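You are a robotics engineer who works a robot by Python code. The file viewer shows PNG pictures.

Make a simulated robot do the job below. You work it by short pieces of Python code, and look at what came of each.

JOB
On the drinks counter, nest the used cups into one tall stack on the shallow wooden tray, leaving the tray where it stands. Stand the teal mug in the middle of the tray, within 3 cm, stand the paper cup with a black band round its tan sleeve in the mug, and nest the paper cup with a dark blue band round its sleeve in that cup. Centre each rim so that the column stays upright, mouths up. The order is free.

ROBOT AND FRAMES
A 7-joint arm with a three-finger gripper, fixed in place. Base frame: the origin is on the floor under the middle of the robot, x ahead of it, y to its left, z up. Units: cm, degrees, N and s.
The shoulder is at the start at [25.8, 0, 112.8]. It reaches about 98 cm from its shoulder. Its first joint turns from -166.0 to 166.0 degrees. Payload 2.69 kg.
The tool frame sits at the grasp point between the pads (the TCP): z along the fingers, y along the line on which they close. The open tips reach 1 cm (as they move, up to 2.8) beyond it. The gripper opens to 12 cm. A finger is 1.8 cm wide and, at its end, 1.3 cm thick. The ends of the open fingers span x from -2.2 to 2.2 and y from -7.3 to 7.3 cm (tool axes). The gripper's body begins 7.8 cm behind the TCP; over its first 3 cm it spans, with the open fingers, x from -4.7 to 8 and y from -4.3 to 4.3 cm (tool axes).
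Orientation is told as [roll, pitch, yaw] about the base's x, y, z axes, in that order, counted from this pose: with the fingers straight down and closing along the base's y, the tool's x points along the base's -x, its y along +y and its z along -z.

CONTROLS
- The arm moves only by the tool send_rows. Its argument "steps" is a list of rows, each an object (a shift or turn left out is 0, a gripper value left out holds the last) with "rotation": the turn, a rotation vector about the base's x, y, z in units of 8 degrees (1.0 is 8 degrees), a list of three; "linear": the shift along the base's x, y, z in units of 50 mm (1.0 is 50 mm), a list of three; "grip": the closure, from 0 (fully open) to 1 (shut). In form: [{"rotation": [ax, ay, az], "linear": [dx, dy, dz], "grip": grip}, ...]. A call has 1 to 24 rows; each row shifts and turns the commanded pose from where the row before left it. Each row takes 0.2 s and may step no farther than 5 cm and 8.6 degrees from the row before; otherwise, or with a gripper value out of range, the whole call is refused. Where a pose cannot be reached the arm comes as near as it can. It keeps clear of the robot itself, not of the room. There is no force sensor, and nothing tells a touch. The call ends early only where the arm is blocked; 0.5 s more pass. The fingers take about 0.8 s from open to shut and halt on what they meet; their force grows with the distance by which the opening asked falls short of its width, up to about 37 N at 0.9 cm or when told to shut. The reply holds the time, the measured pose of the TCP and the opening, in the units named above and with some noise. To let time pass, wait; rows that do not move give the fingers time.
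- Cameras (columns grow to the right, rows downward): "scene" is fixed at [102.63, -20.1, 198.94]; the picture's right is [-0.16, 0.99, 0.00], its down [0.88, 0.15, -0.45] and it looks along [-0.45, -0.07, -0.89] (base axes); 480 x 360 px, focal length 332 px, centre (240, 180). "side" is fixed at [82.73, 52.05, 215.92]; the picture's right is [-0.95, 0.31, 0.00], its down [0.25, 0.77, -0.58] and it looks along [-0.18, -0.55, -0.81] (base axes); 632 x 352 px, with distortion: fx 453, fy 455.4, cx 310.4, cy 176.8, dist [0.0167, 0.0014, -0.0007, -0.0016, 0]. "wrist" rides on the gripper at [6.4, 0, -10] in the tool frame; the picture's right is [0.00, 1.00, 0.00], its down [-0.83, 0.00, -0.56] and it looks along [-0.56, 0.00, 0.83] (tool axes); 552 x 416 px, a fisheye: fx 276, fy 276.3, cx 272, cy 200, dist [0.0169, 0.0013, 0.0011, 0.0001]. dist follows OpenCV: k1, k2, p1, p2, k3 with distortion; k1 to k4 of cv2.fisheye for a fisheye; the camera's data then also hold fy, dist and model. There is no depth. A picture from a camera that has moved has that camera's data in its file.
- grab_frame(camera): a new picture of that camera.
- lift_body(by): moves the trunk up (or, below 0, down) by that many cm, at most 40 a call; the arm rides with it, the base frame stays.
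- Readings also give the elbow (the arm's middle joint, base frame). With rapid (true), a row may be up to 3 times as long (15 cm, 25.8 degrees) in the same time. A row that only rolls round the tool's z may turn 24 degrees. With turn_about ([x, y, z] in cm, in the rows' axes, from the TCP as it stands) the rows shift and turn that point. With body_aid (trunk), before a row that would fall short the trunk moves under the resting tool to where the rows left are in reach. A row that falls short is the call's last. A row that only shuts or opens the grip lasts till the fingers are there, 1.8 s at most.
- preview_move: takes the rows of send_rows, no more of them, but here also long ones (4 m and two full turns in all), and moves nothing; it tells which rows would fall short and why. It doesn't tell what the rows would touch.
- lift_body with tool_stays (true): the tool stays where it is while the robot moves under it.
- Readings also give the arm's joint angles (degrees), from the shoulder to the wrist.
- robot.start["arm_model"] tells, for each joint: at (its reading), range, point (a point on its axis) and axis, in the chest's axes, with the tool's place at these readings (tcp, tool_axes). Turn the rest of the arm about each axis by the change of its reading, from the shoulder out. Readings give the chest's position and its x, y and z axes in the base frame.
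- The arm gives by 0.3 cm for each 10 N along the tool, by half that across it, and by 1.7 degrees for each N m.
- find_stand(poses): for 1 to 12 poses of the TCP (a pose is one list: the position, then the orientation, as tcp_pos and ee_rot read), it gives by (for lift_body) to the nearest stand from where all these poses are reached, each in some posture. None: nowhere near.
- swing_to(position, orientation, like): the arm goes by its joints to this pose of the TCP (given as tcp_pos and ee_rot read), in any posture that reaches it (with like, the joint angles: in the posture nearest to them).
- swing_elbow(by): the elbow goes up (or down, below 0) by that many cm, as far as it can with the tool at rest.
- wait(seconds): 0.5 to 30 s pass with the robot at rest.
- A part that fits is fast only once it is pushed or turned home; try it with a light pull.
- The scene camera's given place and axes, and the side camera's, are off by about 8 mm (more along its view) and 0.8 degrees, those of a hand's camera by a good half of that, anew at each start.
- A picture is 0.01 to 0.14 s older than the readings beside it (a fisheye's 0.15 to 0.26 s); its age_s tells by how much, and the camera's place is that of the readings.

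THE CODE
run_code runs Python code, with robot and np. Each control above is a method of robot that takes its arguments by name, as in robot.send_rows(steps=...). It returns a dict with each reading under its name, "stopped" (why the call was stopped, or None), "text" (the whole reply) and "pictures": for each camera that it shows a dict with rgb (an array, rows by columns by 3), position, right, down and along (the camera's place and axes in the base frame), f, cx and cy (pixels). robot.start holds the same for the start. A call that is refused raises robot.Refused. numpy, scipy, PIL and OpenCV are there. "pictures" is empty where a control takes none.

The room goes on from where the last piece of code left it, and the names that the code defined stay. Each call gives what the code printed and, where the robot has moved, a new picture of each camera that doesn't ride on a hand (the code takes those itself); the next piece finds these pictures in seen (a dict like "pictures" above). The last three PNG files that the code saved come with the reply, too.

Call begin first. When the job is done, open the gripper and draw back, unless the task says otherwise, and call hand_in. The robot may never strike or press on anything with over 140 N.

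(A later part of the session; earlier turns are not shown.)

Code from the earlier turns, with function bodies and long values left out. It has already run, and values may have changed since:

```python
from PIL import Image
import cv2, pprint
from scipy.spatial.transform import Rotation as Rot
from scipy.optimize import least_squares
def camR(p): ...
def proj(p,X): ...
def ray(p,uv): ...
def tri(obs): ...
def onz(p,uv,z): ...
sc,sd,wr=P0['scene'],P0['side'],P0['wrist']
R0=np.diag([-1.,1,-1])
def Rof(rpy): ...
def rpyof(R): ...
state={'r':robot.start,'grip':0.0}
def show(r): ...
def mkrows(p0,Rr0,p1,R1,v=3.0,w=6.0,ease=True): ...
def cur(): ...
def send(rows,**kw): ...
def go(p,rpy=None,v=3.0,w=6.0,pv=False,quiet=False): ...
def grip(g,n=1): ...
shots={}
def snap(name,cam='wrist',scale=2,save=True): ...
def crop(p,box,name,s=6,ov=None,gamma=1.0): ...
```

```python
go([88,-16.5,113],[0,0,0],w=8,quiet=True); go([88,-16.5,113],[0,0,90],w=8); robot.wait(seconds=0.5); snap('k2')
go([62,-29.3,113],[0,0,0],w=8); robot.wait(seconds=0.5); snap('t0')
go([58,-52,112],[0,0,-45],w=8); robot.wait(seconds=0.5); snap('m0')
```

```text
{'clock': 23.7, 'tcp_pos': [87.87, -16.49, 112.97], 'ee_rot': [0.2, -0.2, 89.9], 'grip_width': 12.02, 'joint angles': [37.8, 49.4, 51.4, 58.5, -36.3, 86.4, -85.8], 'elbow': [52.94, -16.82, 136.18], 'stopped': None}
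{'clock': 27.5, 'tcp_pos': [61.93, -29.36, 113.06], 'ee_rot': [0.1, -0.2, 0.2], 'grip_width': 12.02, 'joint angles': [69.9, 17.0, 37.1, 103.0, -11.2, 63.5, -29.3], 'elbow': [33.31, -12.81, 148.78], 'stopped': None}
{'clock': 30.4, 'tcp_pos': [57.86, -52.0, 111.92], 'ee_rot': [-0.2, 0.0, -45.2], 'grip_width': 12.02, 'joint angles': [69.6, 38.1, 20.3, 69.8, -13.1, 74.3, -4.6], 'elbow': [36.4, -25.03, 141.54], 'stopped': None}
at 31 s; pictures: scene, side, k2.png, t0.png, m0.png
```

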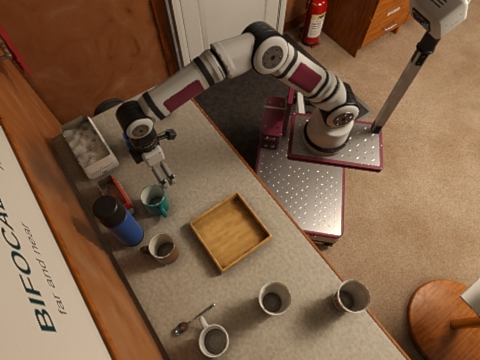

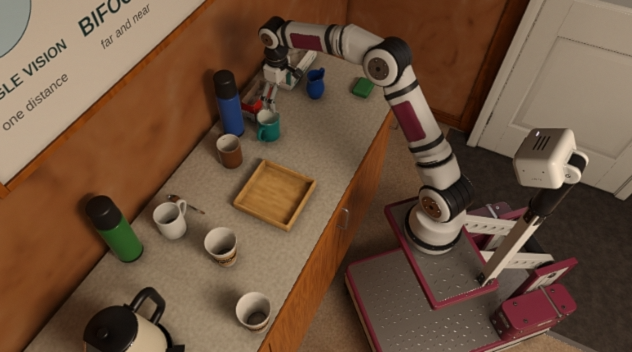

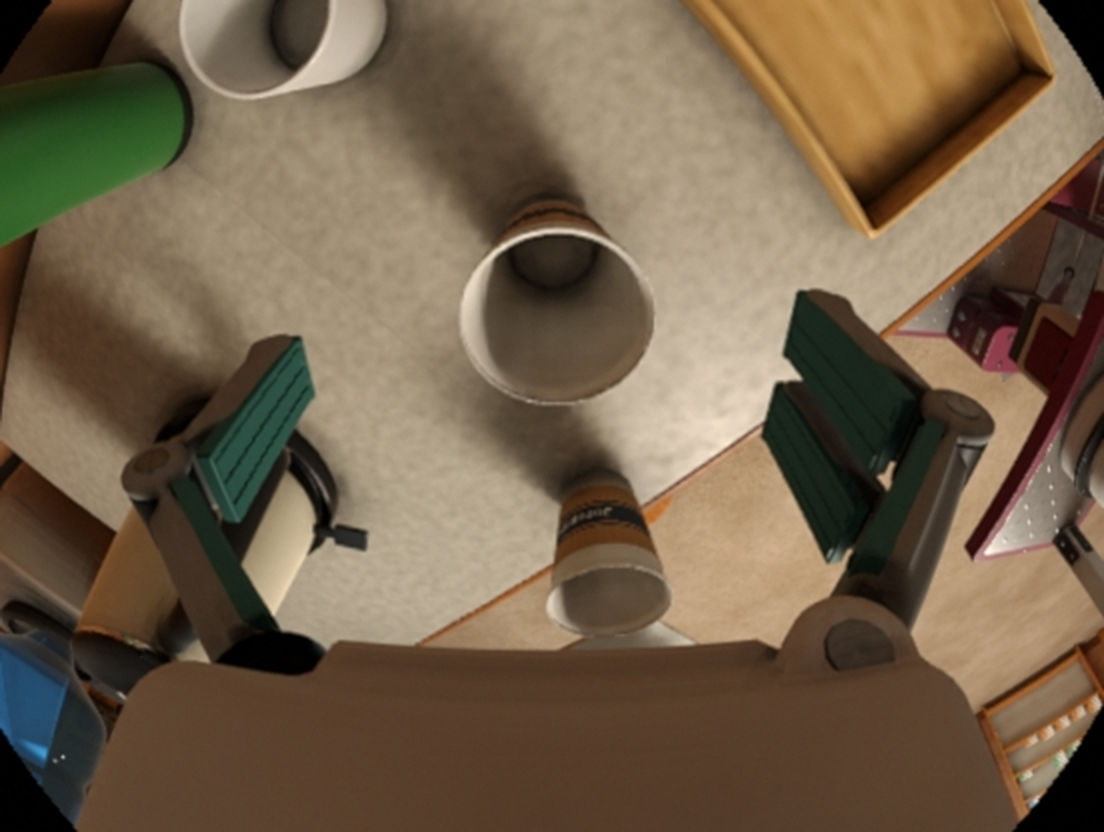

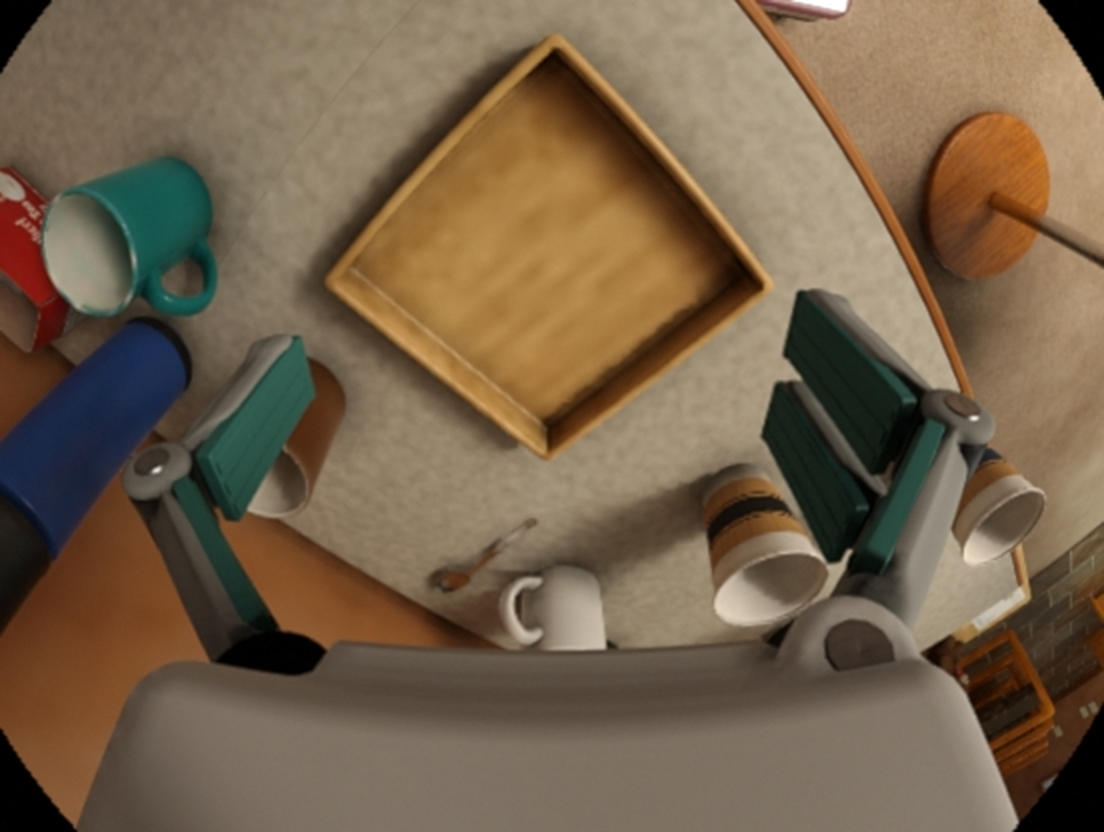

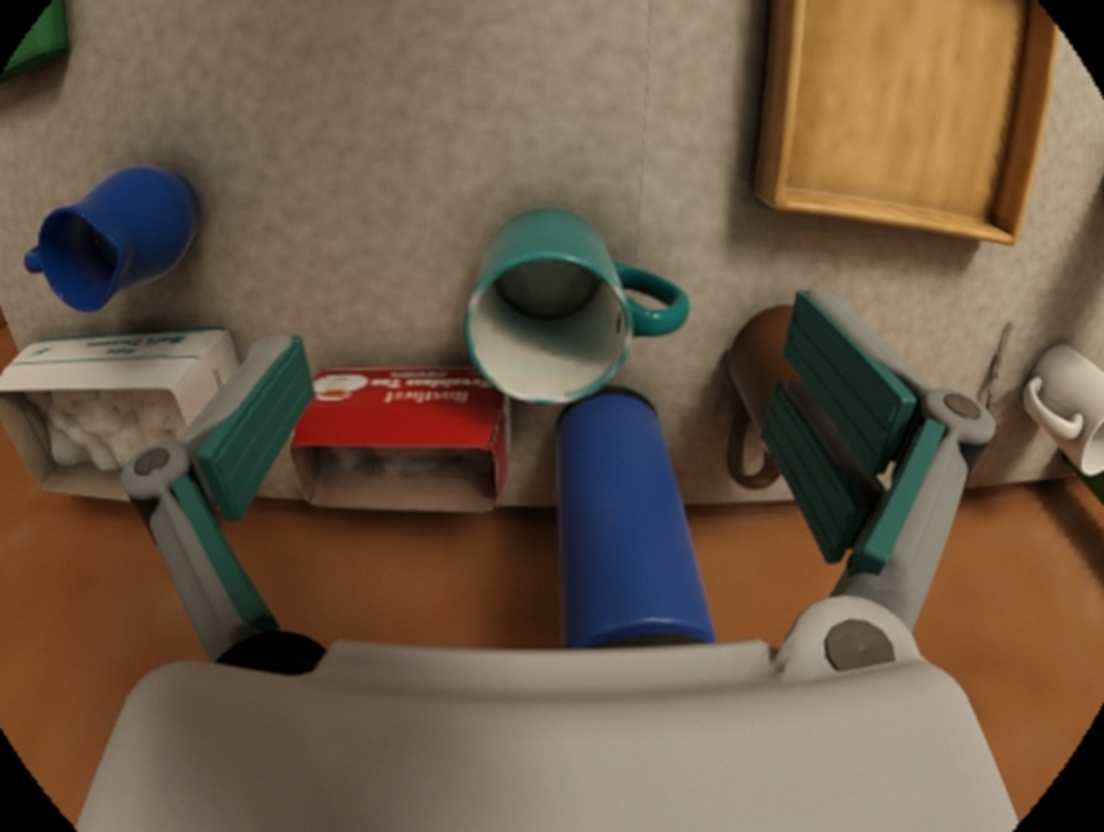

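```python
def corr(p,he):
    # he: camera-frame correction (3 shift cm, 3 rot deg)
    q=dict(p); R=camR(p); q['position']=p['position']+R.T@he[:3]
    R2=Rot.from_rotvec(he[3:6],degrees=True).as_matrix()@R
    q['right'],q['down'],q['along']=R2; return q
def circ(c,r,z,n=180):
    a=np.linspace(0,2*np.pi,n,endpoint=False); return np.c_[c[0]+r*np.cos(a),c[1]+r*np.sin(a),np.full(n,z)]
def circres(p,uvs,c,r,z):
    poly=proj(p,circ(c,r,z,120)); a=poly; b=np.roll(poly,-1,0); d=b-a; out=[]
    for uv in uvs:
        t=np.clip(((uv-a)*d).sum(1)/(d*d).sum(1),0,1); e=uv-a-t[:,None]*d; i=np.argmin((e*e).sum(1))
        out.append((d[i,0]*(uv[1]-a[i,1])-d[i,1]*(uv[0]-a[i,0]))/np.linalg.norm(d[i]))
    return out
rims={'k':{'k0':[(444,295),(645,293),(544,201),(544,386)],'k1':[(422,308),(622,312),(522,216),(522,400)],'k2':[(460,317),(655,315),(557,227),(556,405)],
 'v1':[(342,447),(470,462),(415,494),(405,418)],'t0':[(713,605),(828,572),(755,626),(780,554)],'b0':[(107,350),(145,305)]},
 'b':{'b0':[(451,288),(654,286),(552,195),(552,381)],'k0':[(900,265),(1026,225),(975,162),(947,325)],'k2':[(546,603),(671,597),(608,566),(608,637)],'v1':[(665,425),(715,461),(740,373)]},
 'm':{'m0':[(466,325),(634,325),(548,254),(548,404)],'t0':[(42,240),(70,192),(103,316),(141,270)],'v0':[(258,320),(290,283),(342,335)]}}
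cor={'A':{'v0':(627,192),'t0':(556,34)},'B':{'v0':(467,348),'t0':(326,283),'v1':(15,203),'m0':(777,207),'k1':(318,577)},
'C':{'v0':(609,465),'t0':(548,460),'v1':(207,322),'m0':(1013,244),'k0':(258,159),'k1':(449,452),'b0':(46,255),'k2':(873,238)},
'D':{'v0':(763,351),'t0':(773,286),'v1':(341,110),'k1':(246,292),'k2':(1055,78),'b0':(166,16)}}
names=list(shots)
def unpack(x):
    he=x[:6]; C={k:x[6+4*i:10+4*i] for i,k in enumerate(rims)}; T={k:x[18+3*i:21+3*i] for i,k in enumerate(cor)}
    D={n:x[30+6*i:36+6*i] for i,n in enumerate(names)}; return he,C,T,D
def f(x):
    he,C,T,D=unpack(x); cams={n:corr(shots[n],he+D[n]) for n in names}; r=[]
    for k,o in rims.items():
        for n,u in o.items(): r+=list(np.array(circres(cams[n],np.array(u)/2,C[k][:2],C[k][3],C[k][2]))/0.6)
    for k,o in cor.items():
        for n,u in o.items(): r+=list((proj(cams[n],T[k])[0]-np.array(u)/2)/1.0)
    r+=list(he[:3]/0.4)+list(he[3:]/0.45)
    for n in names: r+=list(D[n][:3]/0.04)+list(D[n][3:]/0.08)
    return np.array(r)
x0=np.r_[np.zeros(6),88.4,-12.6,100.8,4.5,84.4,9.2,100.9,4.5,62.5,-56.2,98.3,4,53.4,-29.6,91.4,68,-43.2,91.4,82,-29.3,91.4,67.7,-15.1,91.4,np.zeros(6*len(names))]
s=least_squares(f,x0,loss='soft_l1'); he,C,T,D=unpack(s.x); print(he,C,T,np.sqrt(np.mean(s.fun**2)),sep='\n')
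print(np.sqrt(np.diag(np.linalg.inv(s.jac.T@s.jac)))[:30])
for n in names:
    p=shots[n]; t,R=p['tcp']; print(n,R.T@(p['position']-t),R.T@p['along'])
```

```text
[ 0.07 -0.21 -0.2   0.29 -0.16  0.24]
{'k': array([ 87.21, -12.15, 100.65,   4.5 ]), 'b': array([ 83.01,   9.41, 100.69,   4.48]), 'm': array([ 62.21, -55.46,  98.45,   4.02])}
{'A': array([ 53.24, -28.77,  90.39]), 'B': array([ 67.3 , -42.55,  92.79]), 'C': array([ 81.11, -28.68,  92.6 ]), 'D': array([ 67.14, -14.48,  91.19])}
17.316706712902956
[0.09 0.2  0.29 0.16 0.16 0.12 0.05 0.05 0.34 0.02 0.08 0.08 0.33 0.03 0.12 0.13 0.43 0.04 0.13 0.13 0.85 0.12 0.1  0.4  0.13 0.12 0.37 0.17 0.12
 0.44]
v0 [  6.42   0.14 -10.11] [-0.56  0.    0.83]
v1 [  6.43  -0.08 -10.07] [-0.56 -0.    0.83]
b0 [ 6.4  -0.08 -9.92] [-0.56  0.    0.83]
k0 [  6.42   0.05 -10.07] [-0.56  0.    0.83]
k1 [ 6.59 -0.07 -9.9 ] [-0.56  0.01  0.83]
k2 [  6.44  -0.14 -10.17] [-0.56  0.    0.83]
t0 [ 6.4  -0.08 -9.91] [-0.55  0.    0.83]
m0 [  6.24   0.18 -10.03] [-0.55  0.    0.83]
at 31 s; pictures: none, as the robot has not moved
```

```python
def report(x):
    he,C,T,D=unpack(x); cams={n:corr(shots[n],he+D[n]) for n in names}
    for k,o in rims.items():
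        for n,u in o.items(): print(k,n,np.array(circres(cams[n],np.array(u)/2,C[k][:2],C[k][3],C[k][2])))
    for k,o in cor.items():
        for n,u in o.items(): print(k,n,proj(cams[n],T[k])[0]-np.array(u)/2)
    for n in names: print(n,D[n])
report(s.x)
```

```text
k k0 [0.02 0.04 0.41 0.15]
k k1 [-0.04 -0.11  0.66  0.44]
k k2 [-0.85 -0.22  0.13  0.22]
k v1 [-0.22 -0.27  0.4  -0.17]
k t0 [ 0.26 -0.51 -0.05  0.38]
k b0 [-0.31 -0.6 ]
b b0 [ 0.11 -0.06 -0.13  0.04]
b k0 [-0.51  0.08  0.51 -0.13]
b k2 [ 0.43 -1.04 -0.26  0.26]
b v1 [ 0.52 -0.42  0.07]
m m0 [0.09 0.27 0.11 0.14]
m t0 [ 0.85 -0.98 -0.46  0.32]
m v0 [-0.47  0.47 -2.28]
A v0 [ 0.5  -0.19]
A t0 [-0.3   0.14]
B v0 [0.13 0.81]
B t0 [-0.12  0.14]
B v1 [-0.28 -2.6 ]
B m0 [ 0.07 -0.22]
B k1 [0.7  0.23]
C v0 [-0.31  0.53]
C t0 [-0.02  0.08]
C v1 [ 1.25 -0.56]
C m0 [ 0.94 -0.29]
C k0 [ 1.51 -0.5 ]
C k1 [-1.7  10.18]
C b0 [-0.19 -0.68]
C k2 [ -98.3  -131.17]
D v0 [-0.94 -2.66]
D t0 [-0.75 -3.73]
D v1 [0.94 4.07]
D k1 [-5.32  0.05]
D k2 [-98.55  79.68]
D b0 [-3.24  0.3 ]
v0 [ 0.    0.01  0.    0.03 -0.01  0.02]
v1 [ 0.05 -0.    0.   -0.01 -0.19 -0.08]
b0 [-0.01 -0.03 -0.02 -0.08  0.06 -0.01]
k0 [-0.    0.03  0.04  0.06  0.02 -0.05]
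k1 [-0.01  0.02 -0.    0.05  0.04  0.02]
k2 [-0.01 -0.02 -0.   -0.04  0.01  0.08]
t0 [ 0.   -0.   -0.01  0.01 -0.03  0.02]
m0 [-0.   -0.01 -0.   -0.02 -0.01  0.01]
at 31 s; pictures: none, as the robot has not moved
```

```python
cor={'A':{'t0':(556,34),'k2':(1055,78)},'B':{'v0':(467,348),'t0':(326,283),'m0':(777,207),'k1':(318,577),'v1':(15,203)},
'C':{'v0':(609,465),'t0':(548,460),'v1':(207,322),'m0':(1013,244),'k0':(258,159),'b0':(46,255)},
'D':{'v0':(763,351),'t0':(773,286),'k2':(873,238)}}
rims['m']['v0']=[(258,320),(290,283)]
s=least_squares(f,x0,loss='soft_l1'); he,C,T,D=unpack(s.x); print(he,C,T,np.sqrt(np.mean(s.fun**2)),sep='\n')
print(np.sqrt(np.diag(np.linalg.inv(s.jac.T@s.jac)))[:30]); report(s.x)
```

```text
[ 0.07 -0.16 -0.27  0.32 -0.18  0.13]
{'k': array([ 87.22, -12.14, 100.75,   4.5 ]), 'b': array([ 83.04,   9.43, 100.79,   4.48]), 'm': array([ 62.24, -55.47,  98.46,   4.04])}
{'A': array([ 53.39, -28.74,  92.83]), 'B': array([ 67.33, -42.54,  92.85]), 'C': array([ 81.14, -28.78,  92.69]), 'D': array([ 67.01, -14.98,  92.96])}
0.5920851214313724
[0.09 0.2  0.3  0.16 0.16 0.11 0.05 0.05 0.34 0.02 0.07 0.07 0.34 0.03 0.12 0.13 0.43 0.04 0.14 0.11 0.43 0.13 0.1  0.41 0.12 0.12 0.37 0.11 0.12
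 0.39]
k k0 [-0.01  0.01  0.38  0.13]
k k1 [-0.32  0.02  0.69  0.3 ]
k k2 [-1.27  0.12  0.07  0.2 ]
k v1 [-0.09 -0.41  0.29 -0.02]
k t0 [ 0.28 -0.56  0.19  0.12]
k b0 [-0.53 -0.38]
b b0 [ 0.07 -0.08 -0.14  0.03]
b k0 [-0.49  0.1   0.43 -0.04]
b k2 [ 0.3  -0.93 -0.27  0.27]
b v1 [ 0.65 -0.42  0.14]
m m0 [ 0.1   0.14 -0.03  0.18]
m t0 [ 0.79 -0.78 -0.81  0.17]
m v0 [-0.27  0.31]
A t0 [-0.08  0.01]
A k2 [-0.02  0.12]
B v0 [0.35 0.6 ]
B t0 [-0.27  0.32]
B m0 [-0.02 -0.37]
B k1 [0.79 0.39]
B v1 [-0.16 -2.13]
C v0 [-0.56  0.21]
C t0 [-0.88  0.1 ]
C v1 [ 0.81 -0.14]
C m0 [ 0.34 -0.16]
C k0 [ 0.6  -0.07]
C b0 [-0.84 -0.15]
D v0 [-0.22  0.32]
D t0 [ 0.27 -0.22]
D k2 [-0.05 -0.12]
v0 [-0.01  0.02  0.    0.07  0.03  0.01]
v1 [ 0.04 -0.   -0.   -0.   -0.17 -0.06]
b0 [-0.01 -0.03 -0.02 -0.05  0.05 -0.02]
k0 [-0.01  0.03  0.04  0.06  0.03 -0.03]
k1 [-0.01  0.02  0.01  0.03  0.01  0.02]
k2 [-0.01 -0.02  0.   -0.06 -0.    0.04]
t0 [ 0.01 -0.   -0.01  0.   -0.05  0.03]
m0 [-0.   -0.02 -0.   -0.03 -0.01  0.01]
at 31 s; pictures: none, as the robot has not moved
```

```python
HE=he.copy()
cams={n:corr(shots[n],he+D[n]) for n in names}
def cone(p,c,r0,z0,r1,z1): return [(proj(p,circ(c,r0,z0,60)),(255,0,0)),(proj(p,circ(c,r1,z1,60)),(0,255,0))]
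a=crop(cams['v1'],(160,150,250,255),None,6,cone(cams['v1'],C['k'],2.9,89,4.5,100.75))
b=crop(cams['k0'],(405,65,520,170),None,6,cone(cams['k0'],C['b'],2.9,89,4.5,100.79))
Image.fromarray(np.hstack([a,b])).save('a.png')
a=crop(cams['t0'],(10,65,125,175),None,6,cone(cams['t0'],C['m'],4.0,89,4.04,98.46))
b=crop(cams['m0'],(225,95,350,205),None,6,cone(cams['m0'],C['m'],4.0,89,4.04,98.46))
Image.fromarray(np.hstack([a,b])).save('b.png')
crop(cams['t0'],(155,10,395,240),'c',5,gamma=0.7);
```

```text
at 31 s; pictures: a.png, b.png, c.png
```

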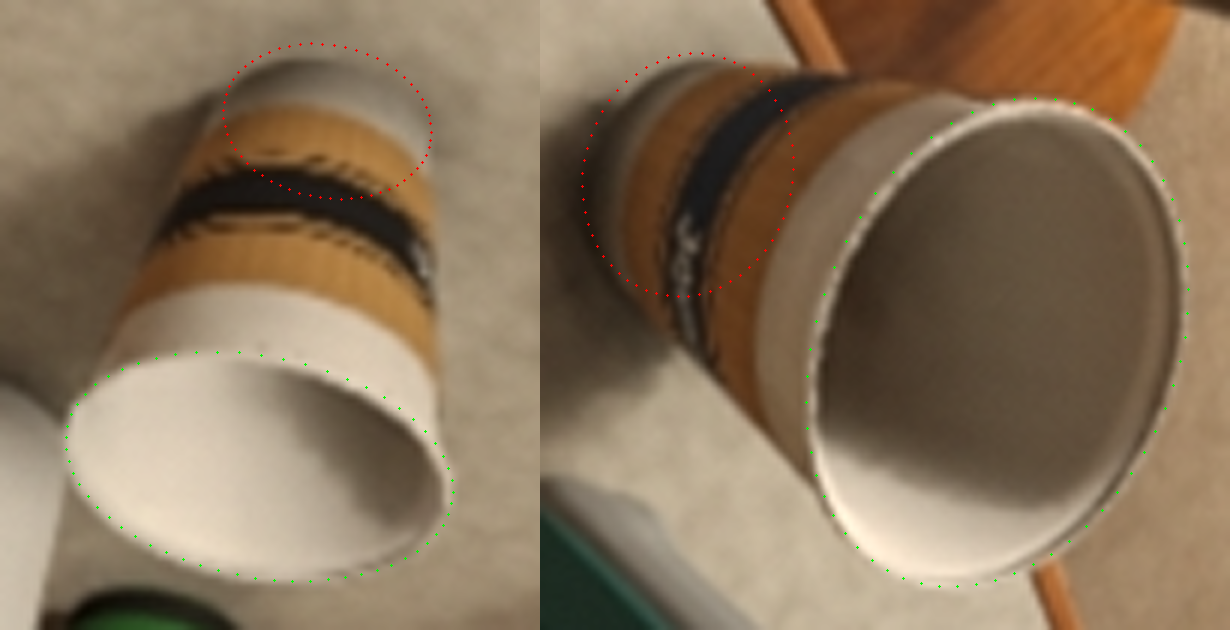

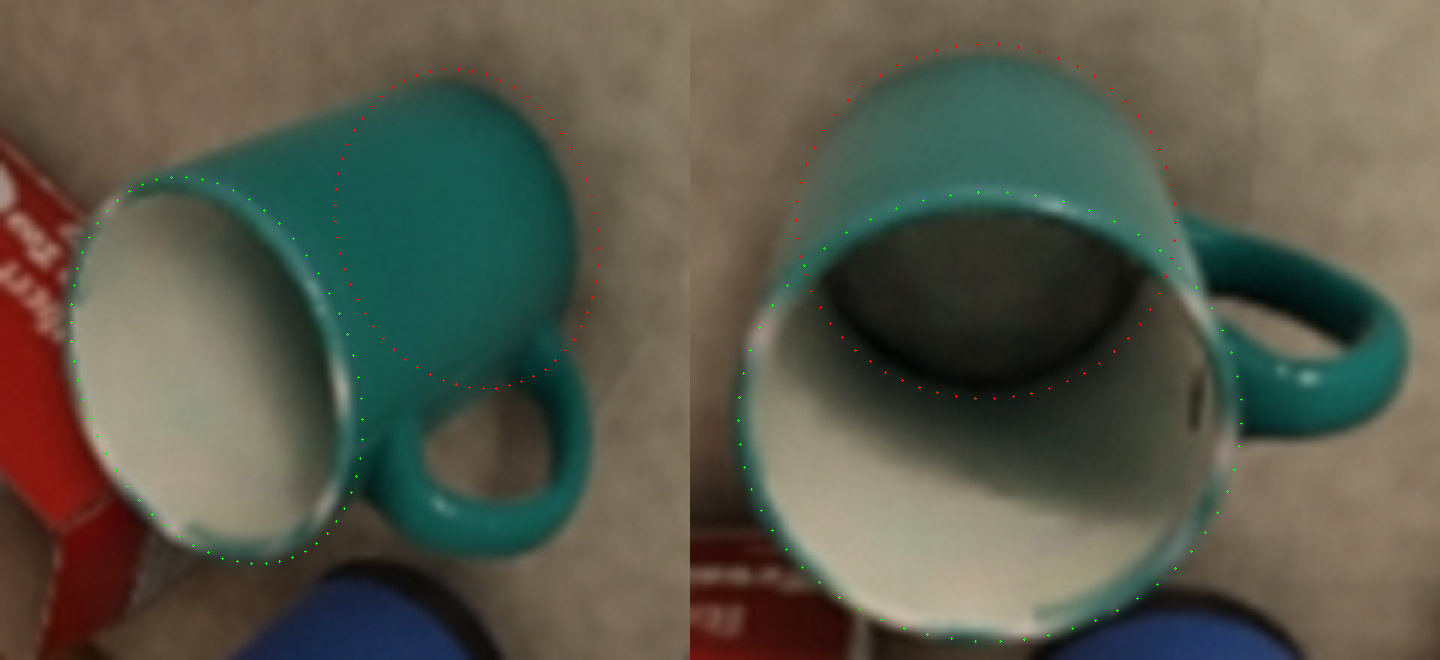

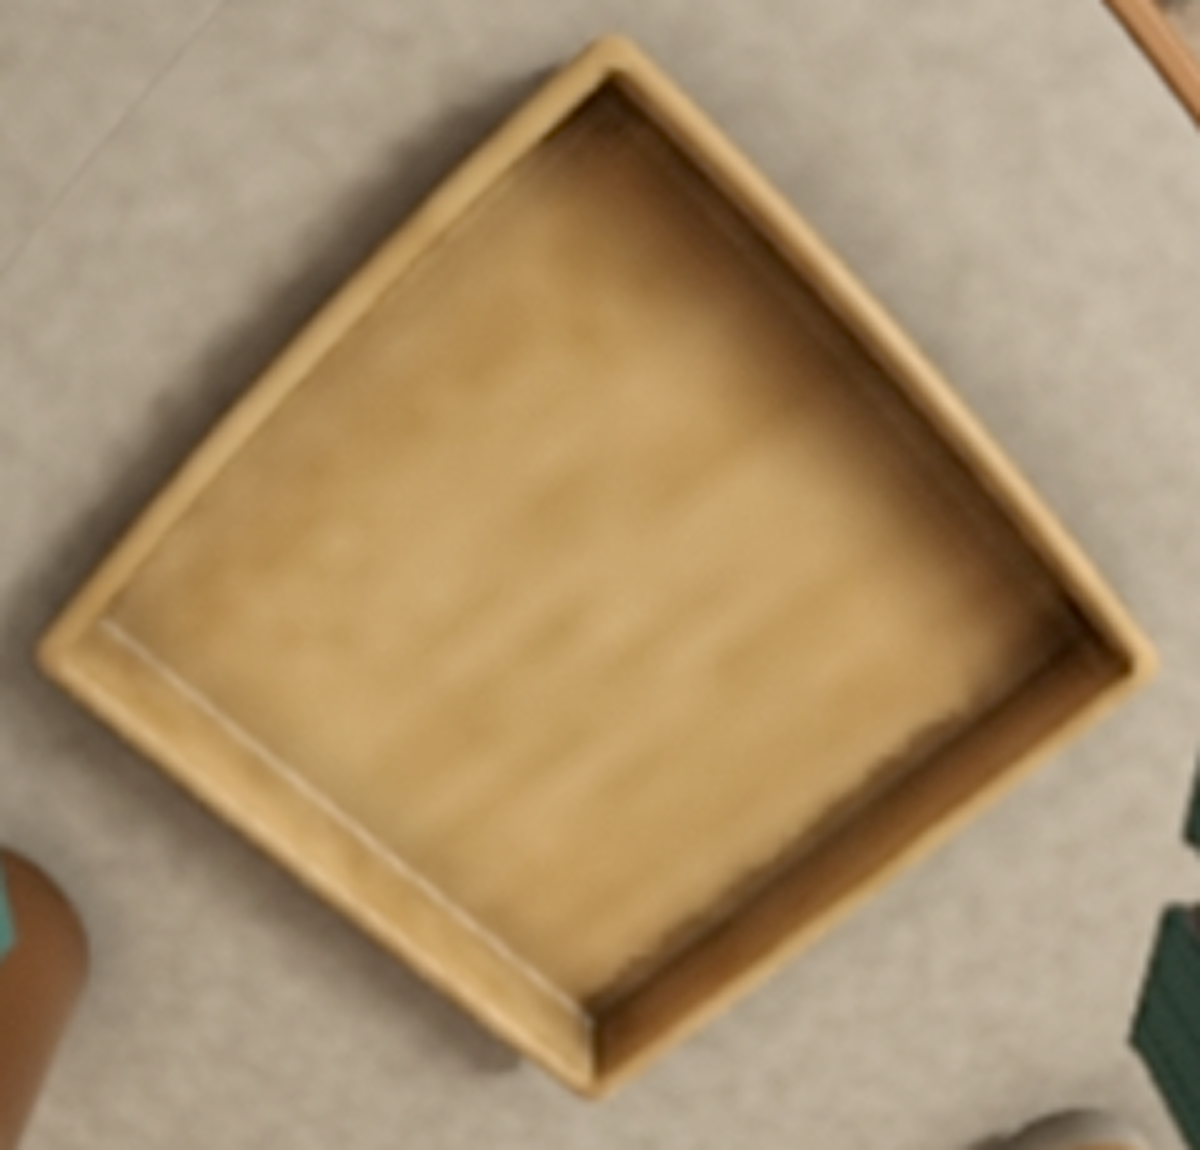

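```python
from scipy.ndimage import map_coordinates, gaussian_filter
def ortho(p,c,half,z,res=0.1,col=False):
    g=np.arange(-half,half,res); X,Y=np.meshgrid(c[0]+g,c[1]+g,indexing='ij')
    uv=proj(p,np.c_[X.ravel(),Y.ravel(),np.full(X.size,z)])-0.5
    if col: return np.stack([map_coordinates(p['rgb'][...,i].astype(float),[uv[:,1],uv[:,0]],order=3).reshape(X.shape) for i in range(3)],-1).clip(0,255).astype(np.uint8)
    return map_coordinates(p['rgb'].astype(float).mean(2),[uv[:,1],uv[:,0]],order=1).reshape(X.shape)
def sweep(a,b,c,half,zs,s=8):
    out=[]
    for z in zs:
        A=ortho(cams[a],c,half,z); B=ortho(cams[b],c,half,z)
        A=gaussian_filter(A,1.5)-gaussian_filter(A,s); B=gaussian_filter(B,1.5)-gaussian_filter(B,s)
        out.append(np.corrcoef(A.ravel(),B.ravel())[0,1])
    i=np.argmax(out); print(a,b,c,'z=%.2f'%zs[i],'c=%.2f'%out[i])
zs=np.arange(87.5,92,0.05)
sweep('k0','v1',(78,-8),4,zs); sweep('k0','b0',(79,-4),3,zs); sweep('k0','k2',(78,-8),3,zs); sweep('k1','k2',(96,-10),2.5,zs);sweep('t0','m0',(53,-43),4,zs); sweep('v0','m0',(50,-48),4,zs)
print('tray')
for a,b in [('t0','v1'),('t0','v0'),('v1','v0'),('t0','m0')]: sweep(a,b,(67.2,-28.8) if b!='m0' else (67.2,-33),4.5 if b!='m0' else 3,zs,12)
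# inner corner C foot of the tray
uv=np.array([155+593/5,10+1025/5]); 
for z in (89.5,90,90.5): print(z,onz(cams['t0'],uv,z))
print('inner top',onz(cams['t0'],(155+594/5,10+1078/5),92.8))
```

```text
k0 v1 (78, -8) z=89.65 c=0.97
k0 b0 (79, -4) z=89.60 c=0.98
k0 k2 (78, -8) z=89.45 c=0.15
k1 k2 (96, -10) z=89.75 c=0.98
t0 m0 (53, -43) z=91.60 c=0.08
v0 m0 (50, -48) z=88.80 c=0.20
tray
t0 v1 (67.2, -28.8) z=90.20 c=0.97
t0 v0 (67.2, -28.8) z=90.65 c=0.99
v1 v0 (67.2, -28.8) z=90.30 c=0.97
t0 m0 (67.2, -33) z=90.10 c=0.98
89.5 [ 80.83 -28.69  89.5 ]
90 [ 80.45 -28.7   90.  ]
90.5 [ 80.07 -28.71  90.5 ]
inner top [ 80.21 -28.7   92.8 ]
at 31 s; pictures: none, as the robot has not moved
```

```python
def t2(o): return tri([(cams[n],np.array(u)/2) for n,u in o.items()])
print('handle',t2({'m0':(676,305),'t0':(205,300),'v0':(378,360)}))
print('teabox near top corner',t2({'m0':(492,446),'v0':(237,358)}), onz(cams['m0'],np.array((492,446))/2,96), onz(cams['m0'],np.array((295,446))/2,96))
print('teabox foot',onz(cams['m0'],np.array((478,368))/2,89.65),onz(cams['m0'],np.array((320,370))/2,89.65))
print('thermos foot',[onz(cams['m0'],np.array(u)/2,89.65) for u in [(607,386),(557,425),(657,415)]],[onz(cams['t0'],np.array(u)/2,89.65) for u in [(145,317),(191,368)]])
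def cyl(p,c,r,z0,z1): return [(proj(p,circ(c,r,z,50)),(255,255,0)) for z in np.linspace(z0,z1,4)]
th=(73.3,-61.3)
a=crop(cams['m0'],(220,100,400,330),None,4,cyl(cams['m0'],th,3.6,89.65,110))
b=crop(cams['t0'],(0,90,180,320),None,4,cyl(cams['t0'],th,3.6,89.65,110))
Image.fromarray(np.hstack([a,b])).save('a.png')
```

```text
handle (array([ 67.36, -50.58,  94.49]), [0.06675691838232484, 0.05643789077045828, 0.11989138394347319])
teabox near top corner (array([ 66.26, -64.3 ,  95.82]), [0.07884742504166277, 0.07899148147006319]) [ 66.09 -64.13  96.  ] [ 57.09 -73.55  96.  ]
teabox foot [ 63.9  -63.89  89.65] [ 55.75 -72.16  89.65]
thermos foot [array([ 71.22, -58.57,  89.65]), array([ 71.19, -63.41,  89.65]), array([ 75.71, -57.59,  89.65])] [array([ 70.42, -60.6 ,  89.65]), array([ 75.18, -57.49,  89.65])]
at 31 s; pictures: a.png
```

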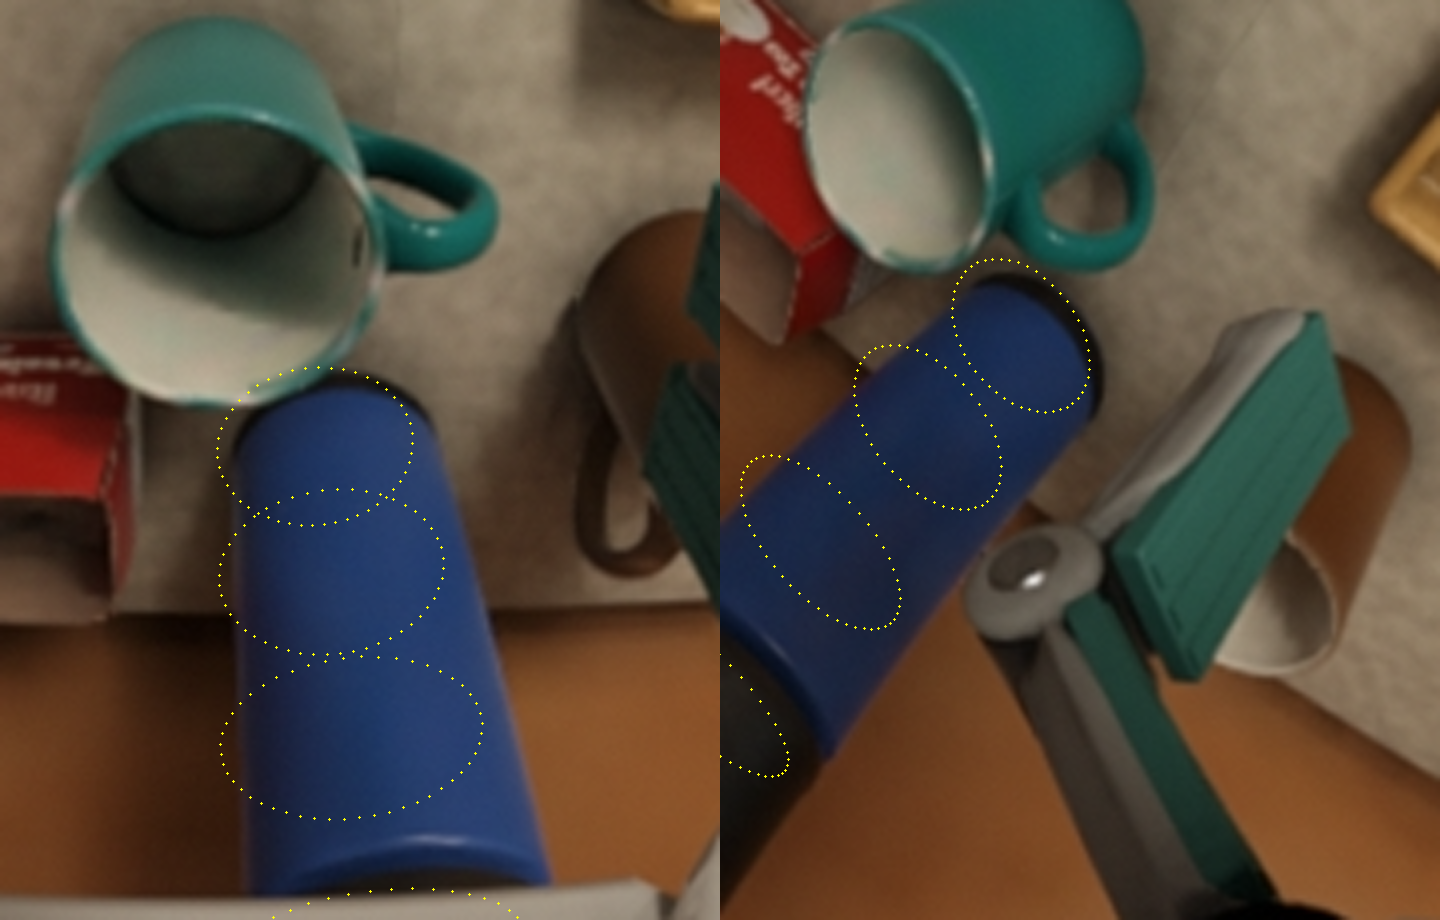

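```python
go([58,-52,112],[0,0,25],w=8)
grip(0.30); robot.wait(seconds=0.5); snap('g30')
grip(0.13); robot.wait(seconds=0.5); snap('g13')
```

```text
{'clock': 33.3, 'tcp_pos': [58.08, -51.99, 112.04], 'ee_rot': [0.1, 0.1, 24.9], 'grip_width': 12.02, 'joint angles': [77.2, 41.1, 35.0, 68.9, -22.9, 76.8, -68.8], 'elbow': [34.19, -26.92, 140.69], 'stopped': None}
{'clock': 34.1, 'tcp_pos': [58.33, -52.18, 112.1], 'ee_rot': [0.2, 0.2, 25.0], 'grip_width': 8.39, 'joint angles': [77.1, 41.2, 35.0, 68.7, -22.9, 77.0, -68.8], 'elbow': [34.32, -26.58, 140.39], 'stopped': None}
{'clock': 35.2, 'tcp_pos': [58.29, -52.25, 112.06], 'ee_rot': [0.0, 0.4, 25.1], 'grip_width': 10.4, 'joint angles': [77.1, 41.0, 34.9, 68.9, -23.0, 76.7, -68.7], 'elbow': [34.21, -27.09, 140.46], 'stopped': None}
at 36 s; pictures: scene, side, g30.png, g13.png
```

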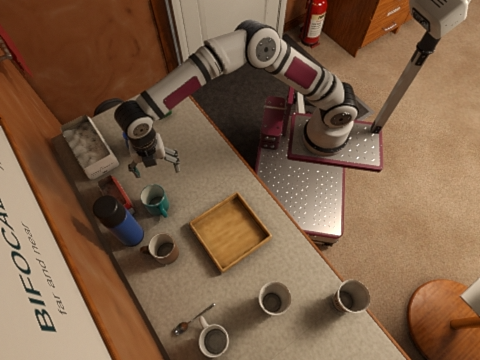

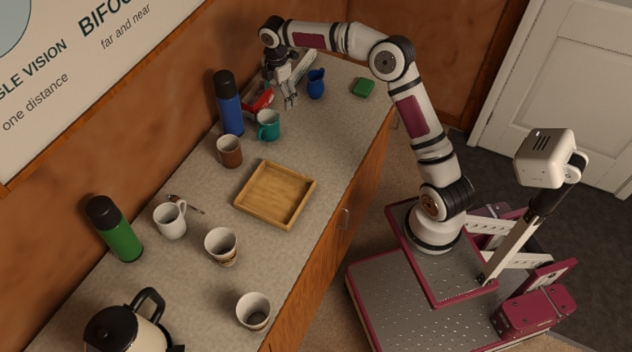

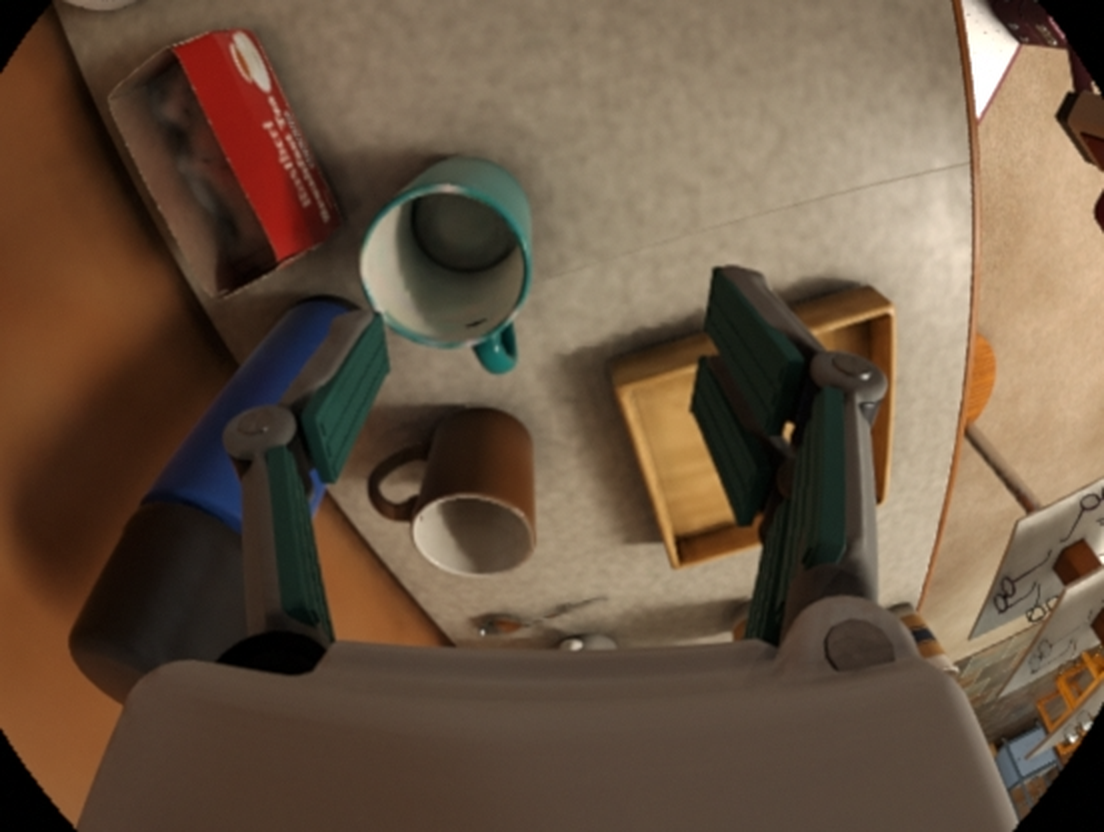

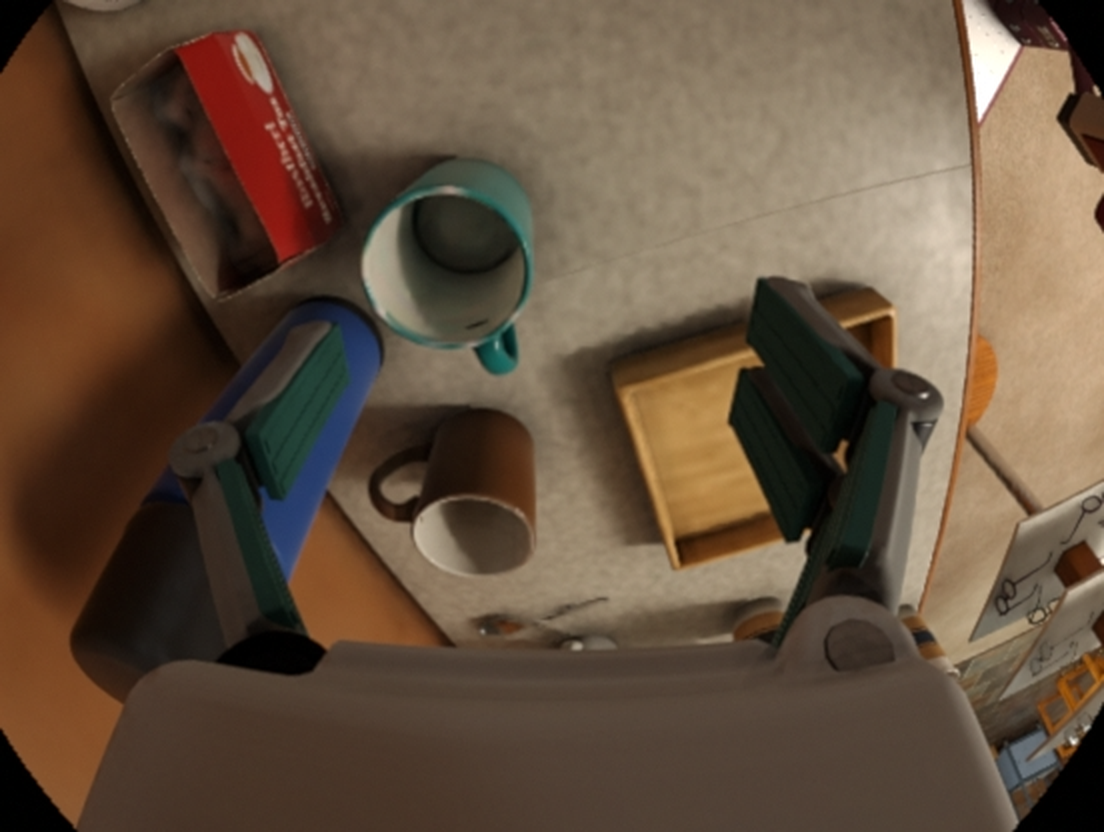

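```python
def wait(t=0.5):
    r=robot.wait(seconds=t); state['r']=r; return r
# nominal camera in tool frame
al=np.array([-0.5551,0,0.8318]); 
rel=[]
for i in range(4):
    r=wait(); p=robot.grab_frame(camera='wrist')['pictures']['wrist']; t,R=cur(); print(r['tcp_pos'],r['ee_rot'],R.T@(p['position']-t),np.round(R.T@p['along']*100,2),np.round(R.T@p['right']*100,2))
toolcam=dict(shots['g30']); toolcam.update(position=np.array([6.4,0,-10.]),right=np.array([0,1.,0]),down=np.array([-0.8318,0,-0.5551]),along=al); toolcam=corr(toolcam,HE)
def ony(uv,y):
    d=ray(toolcam,np.array(uv)/2); return toolcam['position']+d*(y-toolcam['position'][1])/d[1]
for nm,w,L,Rr in [('open',12.02,[(302,337),(314,393),(240,517),(213,462)],[(797,294),(784,353),(781,383),(762,435),(872,473),(830,561)]),
   ('g13',10.4,[(339,323),(350,380),(283,497),(260,440)],[(758,281),(746,340),(741,369),(728,421),(825,452),(787,540)]),
   ('g30',8.39,[(381,314),(390,368),(335,481),(316,425)],[(713,270),(704,330),(700,358),(691,410),(770,435),(740,526)])]:
    print(nm,[ony(u,-w/2) for u in L]); print('   ',[ony(u,w/2) for u in Rr])
```

```text
[58.3, -52.23, 112.07] [0.0, 0.4, 25.1] [  6.62   0.12 -10.06] [-55.73   0.1   83.02] [  0.15 100.01  -0.01]
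[58.3, -52.23, 112.07] [0.0, 0.4, 25.1] [  6.62   0.12 -10.06] [-55.73   0.1   83.02] [  0.14 100.    -0.01]
[58.3, -52.23, 112.07] [0.0, 0.4, 25.1] [  6.62   0.12 -10.06] [-55.73   0.1   83.02] [  0.14 100.    -0.01]
[58.3, -52.23, 112.07] [0.0, 0.4, 25.1] [  6.62   0.12 -10.07] [-55.72   0.09  83.02] [  0.14 100.    -0.01]
open [array([ 0.68, -6.01,  1.56]), array([-0.96, -6.01,  1.47]), array([-0.81, -6.01, -3.28]), array([ 0.69, -6.01, -3.34])]
    [array([2.1 , 6.01, 1.08]), array([0.53, 6.01, 1.05]), array([-0.19,  6.01,  0.81]), array([-2.01,  6.01,  1.06]), array([ 0.71,  6.01, -3.62]), array([-1.7 ,  6.01, -3.64])]
g13 [array([ 0.71, -5.2 ,  2.23]), array([-1.01, -5.2 ,  2.21]), array([-0.74, -5.2 , -2.69]), array([ 0.78, -5.2 , -2.75])]
    [array([2.14, 5.2 , 1.65]), array([0.52, 5.2 , 1.7 ]), array([-0.29,  5.2 ,  1.63]), array([-2.01,  5.2 ,  1.72]), array([ 0.79,  5.2 , -3.08]), array([-1.67,  5.2 , -2.99])]
g30 [array([ 0.68, -4.2 ,  2.78]), array([-1.02, -4.2 ,  2.84]), array([-0.74, -4.2 , -2.15]), array([ 0.77, -4.2 , -2.25])]
    [array([2.17, 4.2 , 2.17]), array([0.53, 4.2 , 2.17]), array([-0.27,  4.2 ,  2.12]), array([-1.92,  4.2 ,  2.11]), array([ 0.88,  4.2 , -2.66]), array([-1.56,  4.2 , -2.62])]
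at 38 s; pictures: scene, side
```

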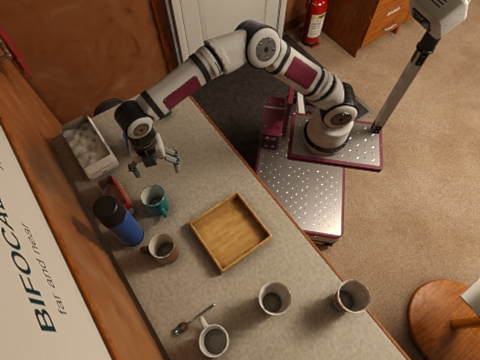

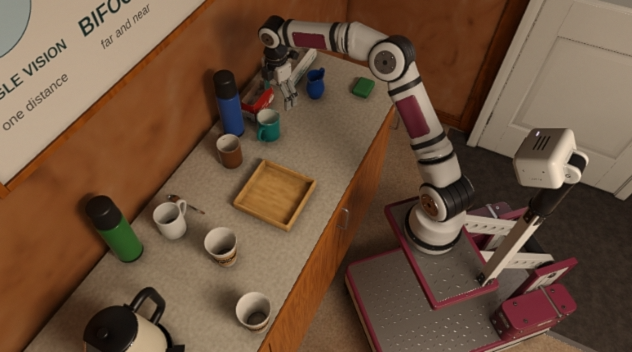

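```python
Rtc=np.array([[0,1.,0],[-0.8318,0,-0.5551],al])  # nominal camera axes in tool frame
def camtcp(p):
    R=camR(p).T@Rtc; U,_,Vt=np.linalg.svd(R); R=U@Vt
    return p['position']-R@np.array([6.4,0,-10.]),R
def where(name='tmp',save=False):
    wait(); p=snap(name,save=save); t,R=camtcp(p); r=state['r']
    print('read',r['tcp_pos'],r['ee_rot'],'| by cam',t,rpyof(R),'| w',r['grip_width']); return p
def rel(d=(0,0,0),rv=(0,0,0),v=2.0,w=6.0):
    rows=mkrows(np.zeros(3),np.eye(3),d,Rot.from_rotvec(rv,degrees=True).as_matrix(),v,w); return send(rows)
go([62.24,-55.47,112],[0,0,25],v=2); where()
rel([0,0,-8],v=1.5); p=where('m1',True)
```

```text
{'clock': 39.2, 'tcp_pos': [62.02, -55.4, 112.0], 'ee_rot': [0.1, -0.2, 25.0], 'grip_width': 10.4, 'joint angles': [70.8, 49.5, 33.3, 52.2, -24.6, 83.9, -69.9], 'elbow': [38.25, -29.41, 135.81], 'stopped': None}
read [62.11, -55.33, 112.06] [0.1, -0.2, 25.0] | by cam [ 62.05 -55.32 112.03] [ 0.1  -0.19 25.21] | w 10.4
read [62.21, -55.26, 103.98] [0.1, -0.2, 25.0] | by cam [ 62.22 -55.36 103.98] [-0.04 -0.28 25.32] | w 10.4
at 42 s; pictures: scene, side, m1.png
```

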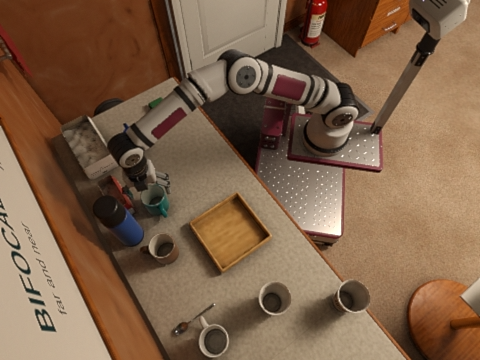

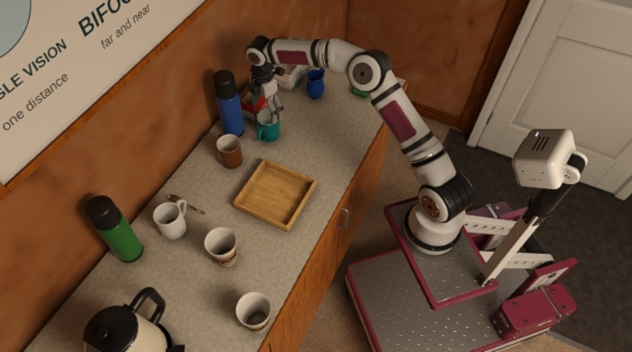

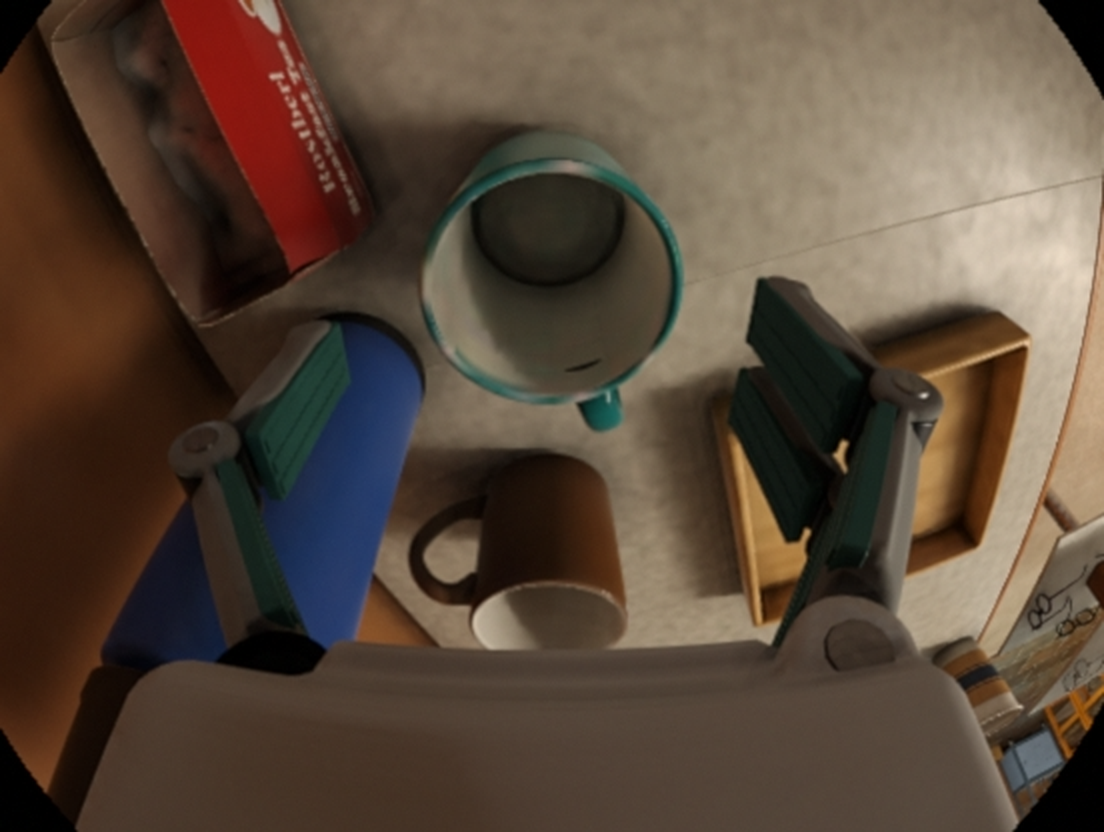

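```python
def fitc(p,uvs,c0,r=None,z=None,r0=4.3,z0=100):
    # fit circle; r or z may be fixed
    def g(x):
        i=2; rr=r; zz=z
        if r is None: rr=x[i]; i+=1
        if z is None: zz=x[i]
        return circres(p,np.array(uvs,float),x[:2],rr,zz)
    x0=list(c0)+([r0] if r is None else [])+([z0] if z is None else [])
    s=least_squares(g,x0); return s.x,s.fun
pc=corr(shots['m1'],HE)
print(fitc(pc,np.array([(420,285),(683,280),(552,158),(552,405)])/2,(62,-55),z=98.46))
print('inner',fitc(pc,np.array([(431,285),(671,280),(552,173),(552,394)])/2,(62,-55),z=98.46))
print('floor',fitc(pc,np.array([(471,215),(625,215),(548,285)])/2,(62,-55),z=90.4))
```

```text
(array([ 62.05, -55.05,   4.11]), array([-0.6 , -0.6 ,  0.6 ,  0.71]))
inner (array([ 62.06, -55.06,   3.71]), array([-0.03, -0.03,  0.03,  0.03]))
floor (array([ 61.79, -55.24,   3.37]), array([-0.,  0.,  0.]))
at 42 s; pictures: none, as the robot has not moved
```

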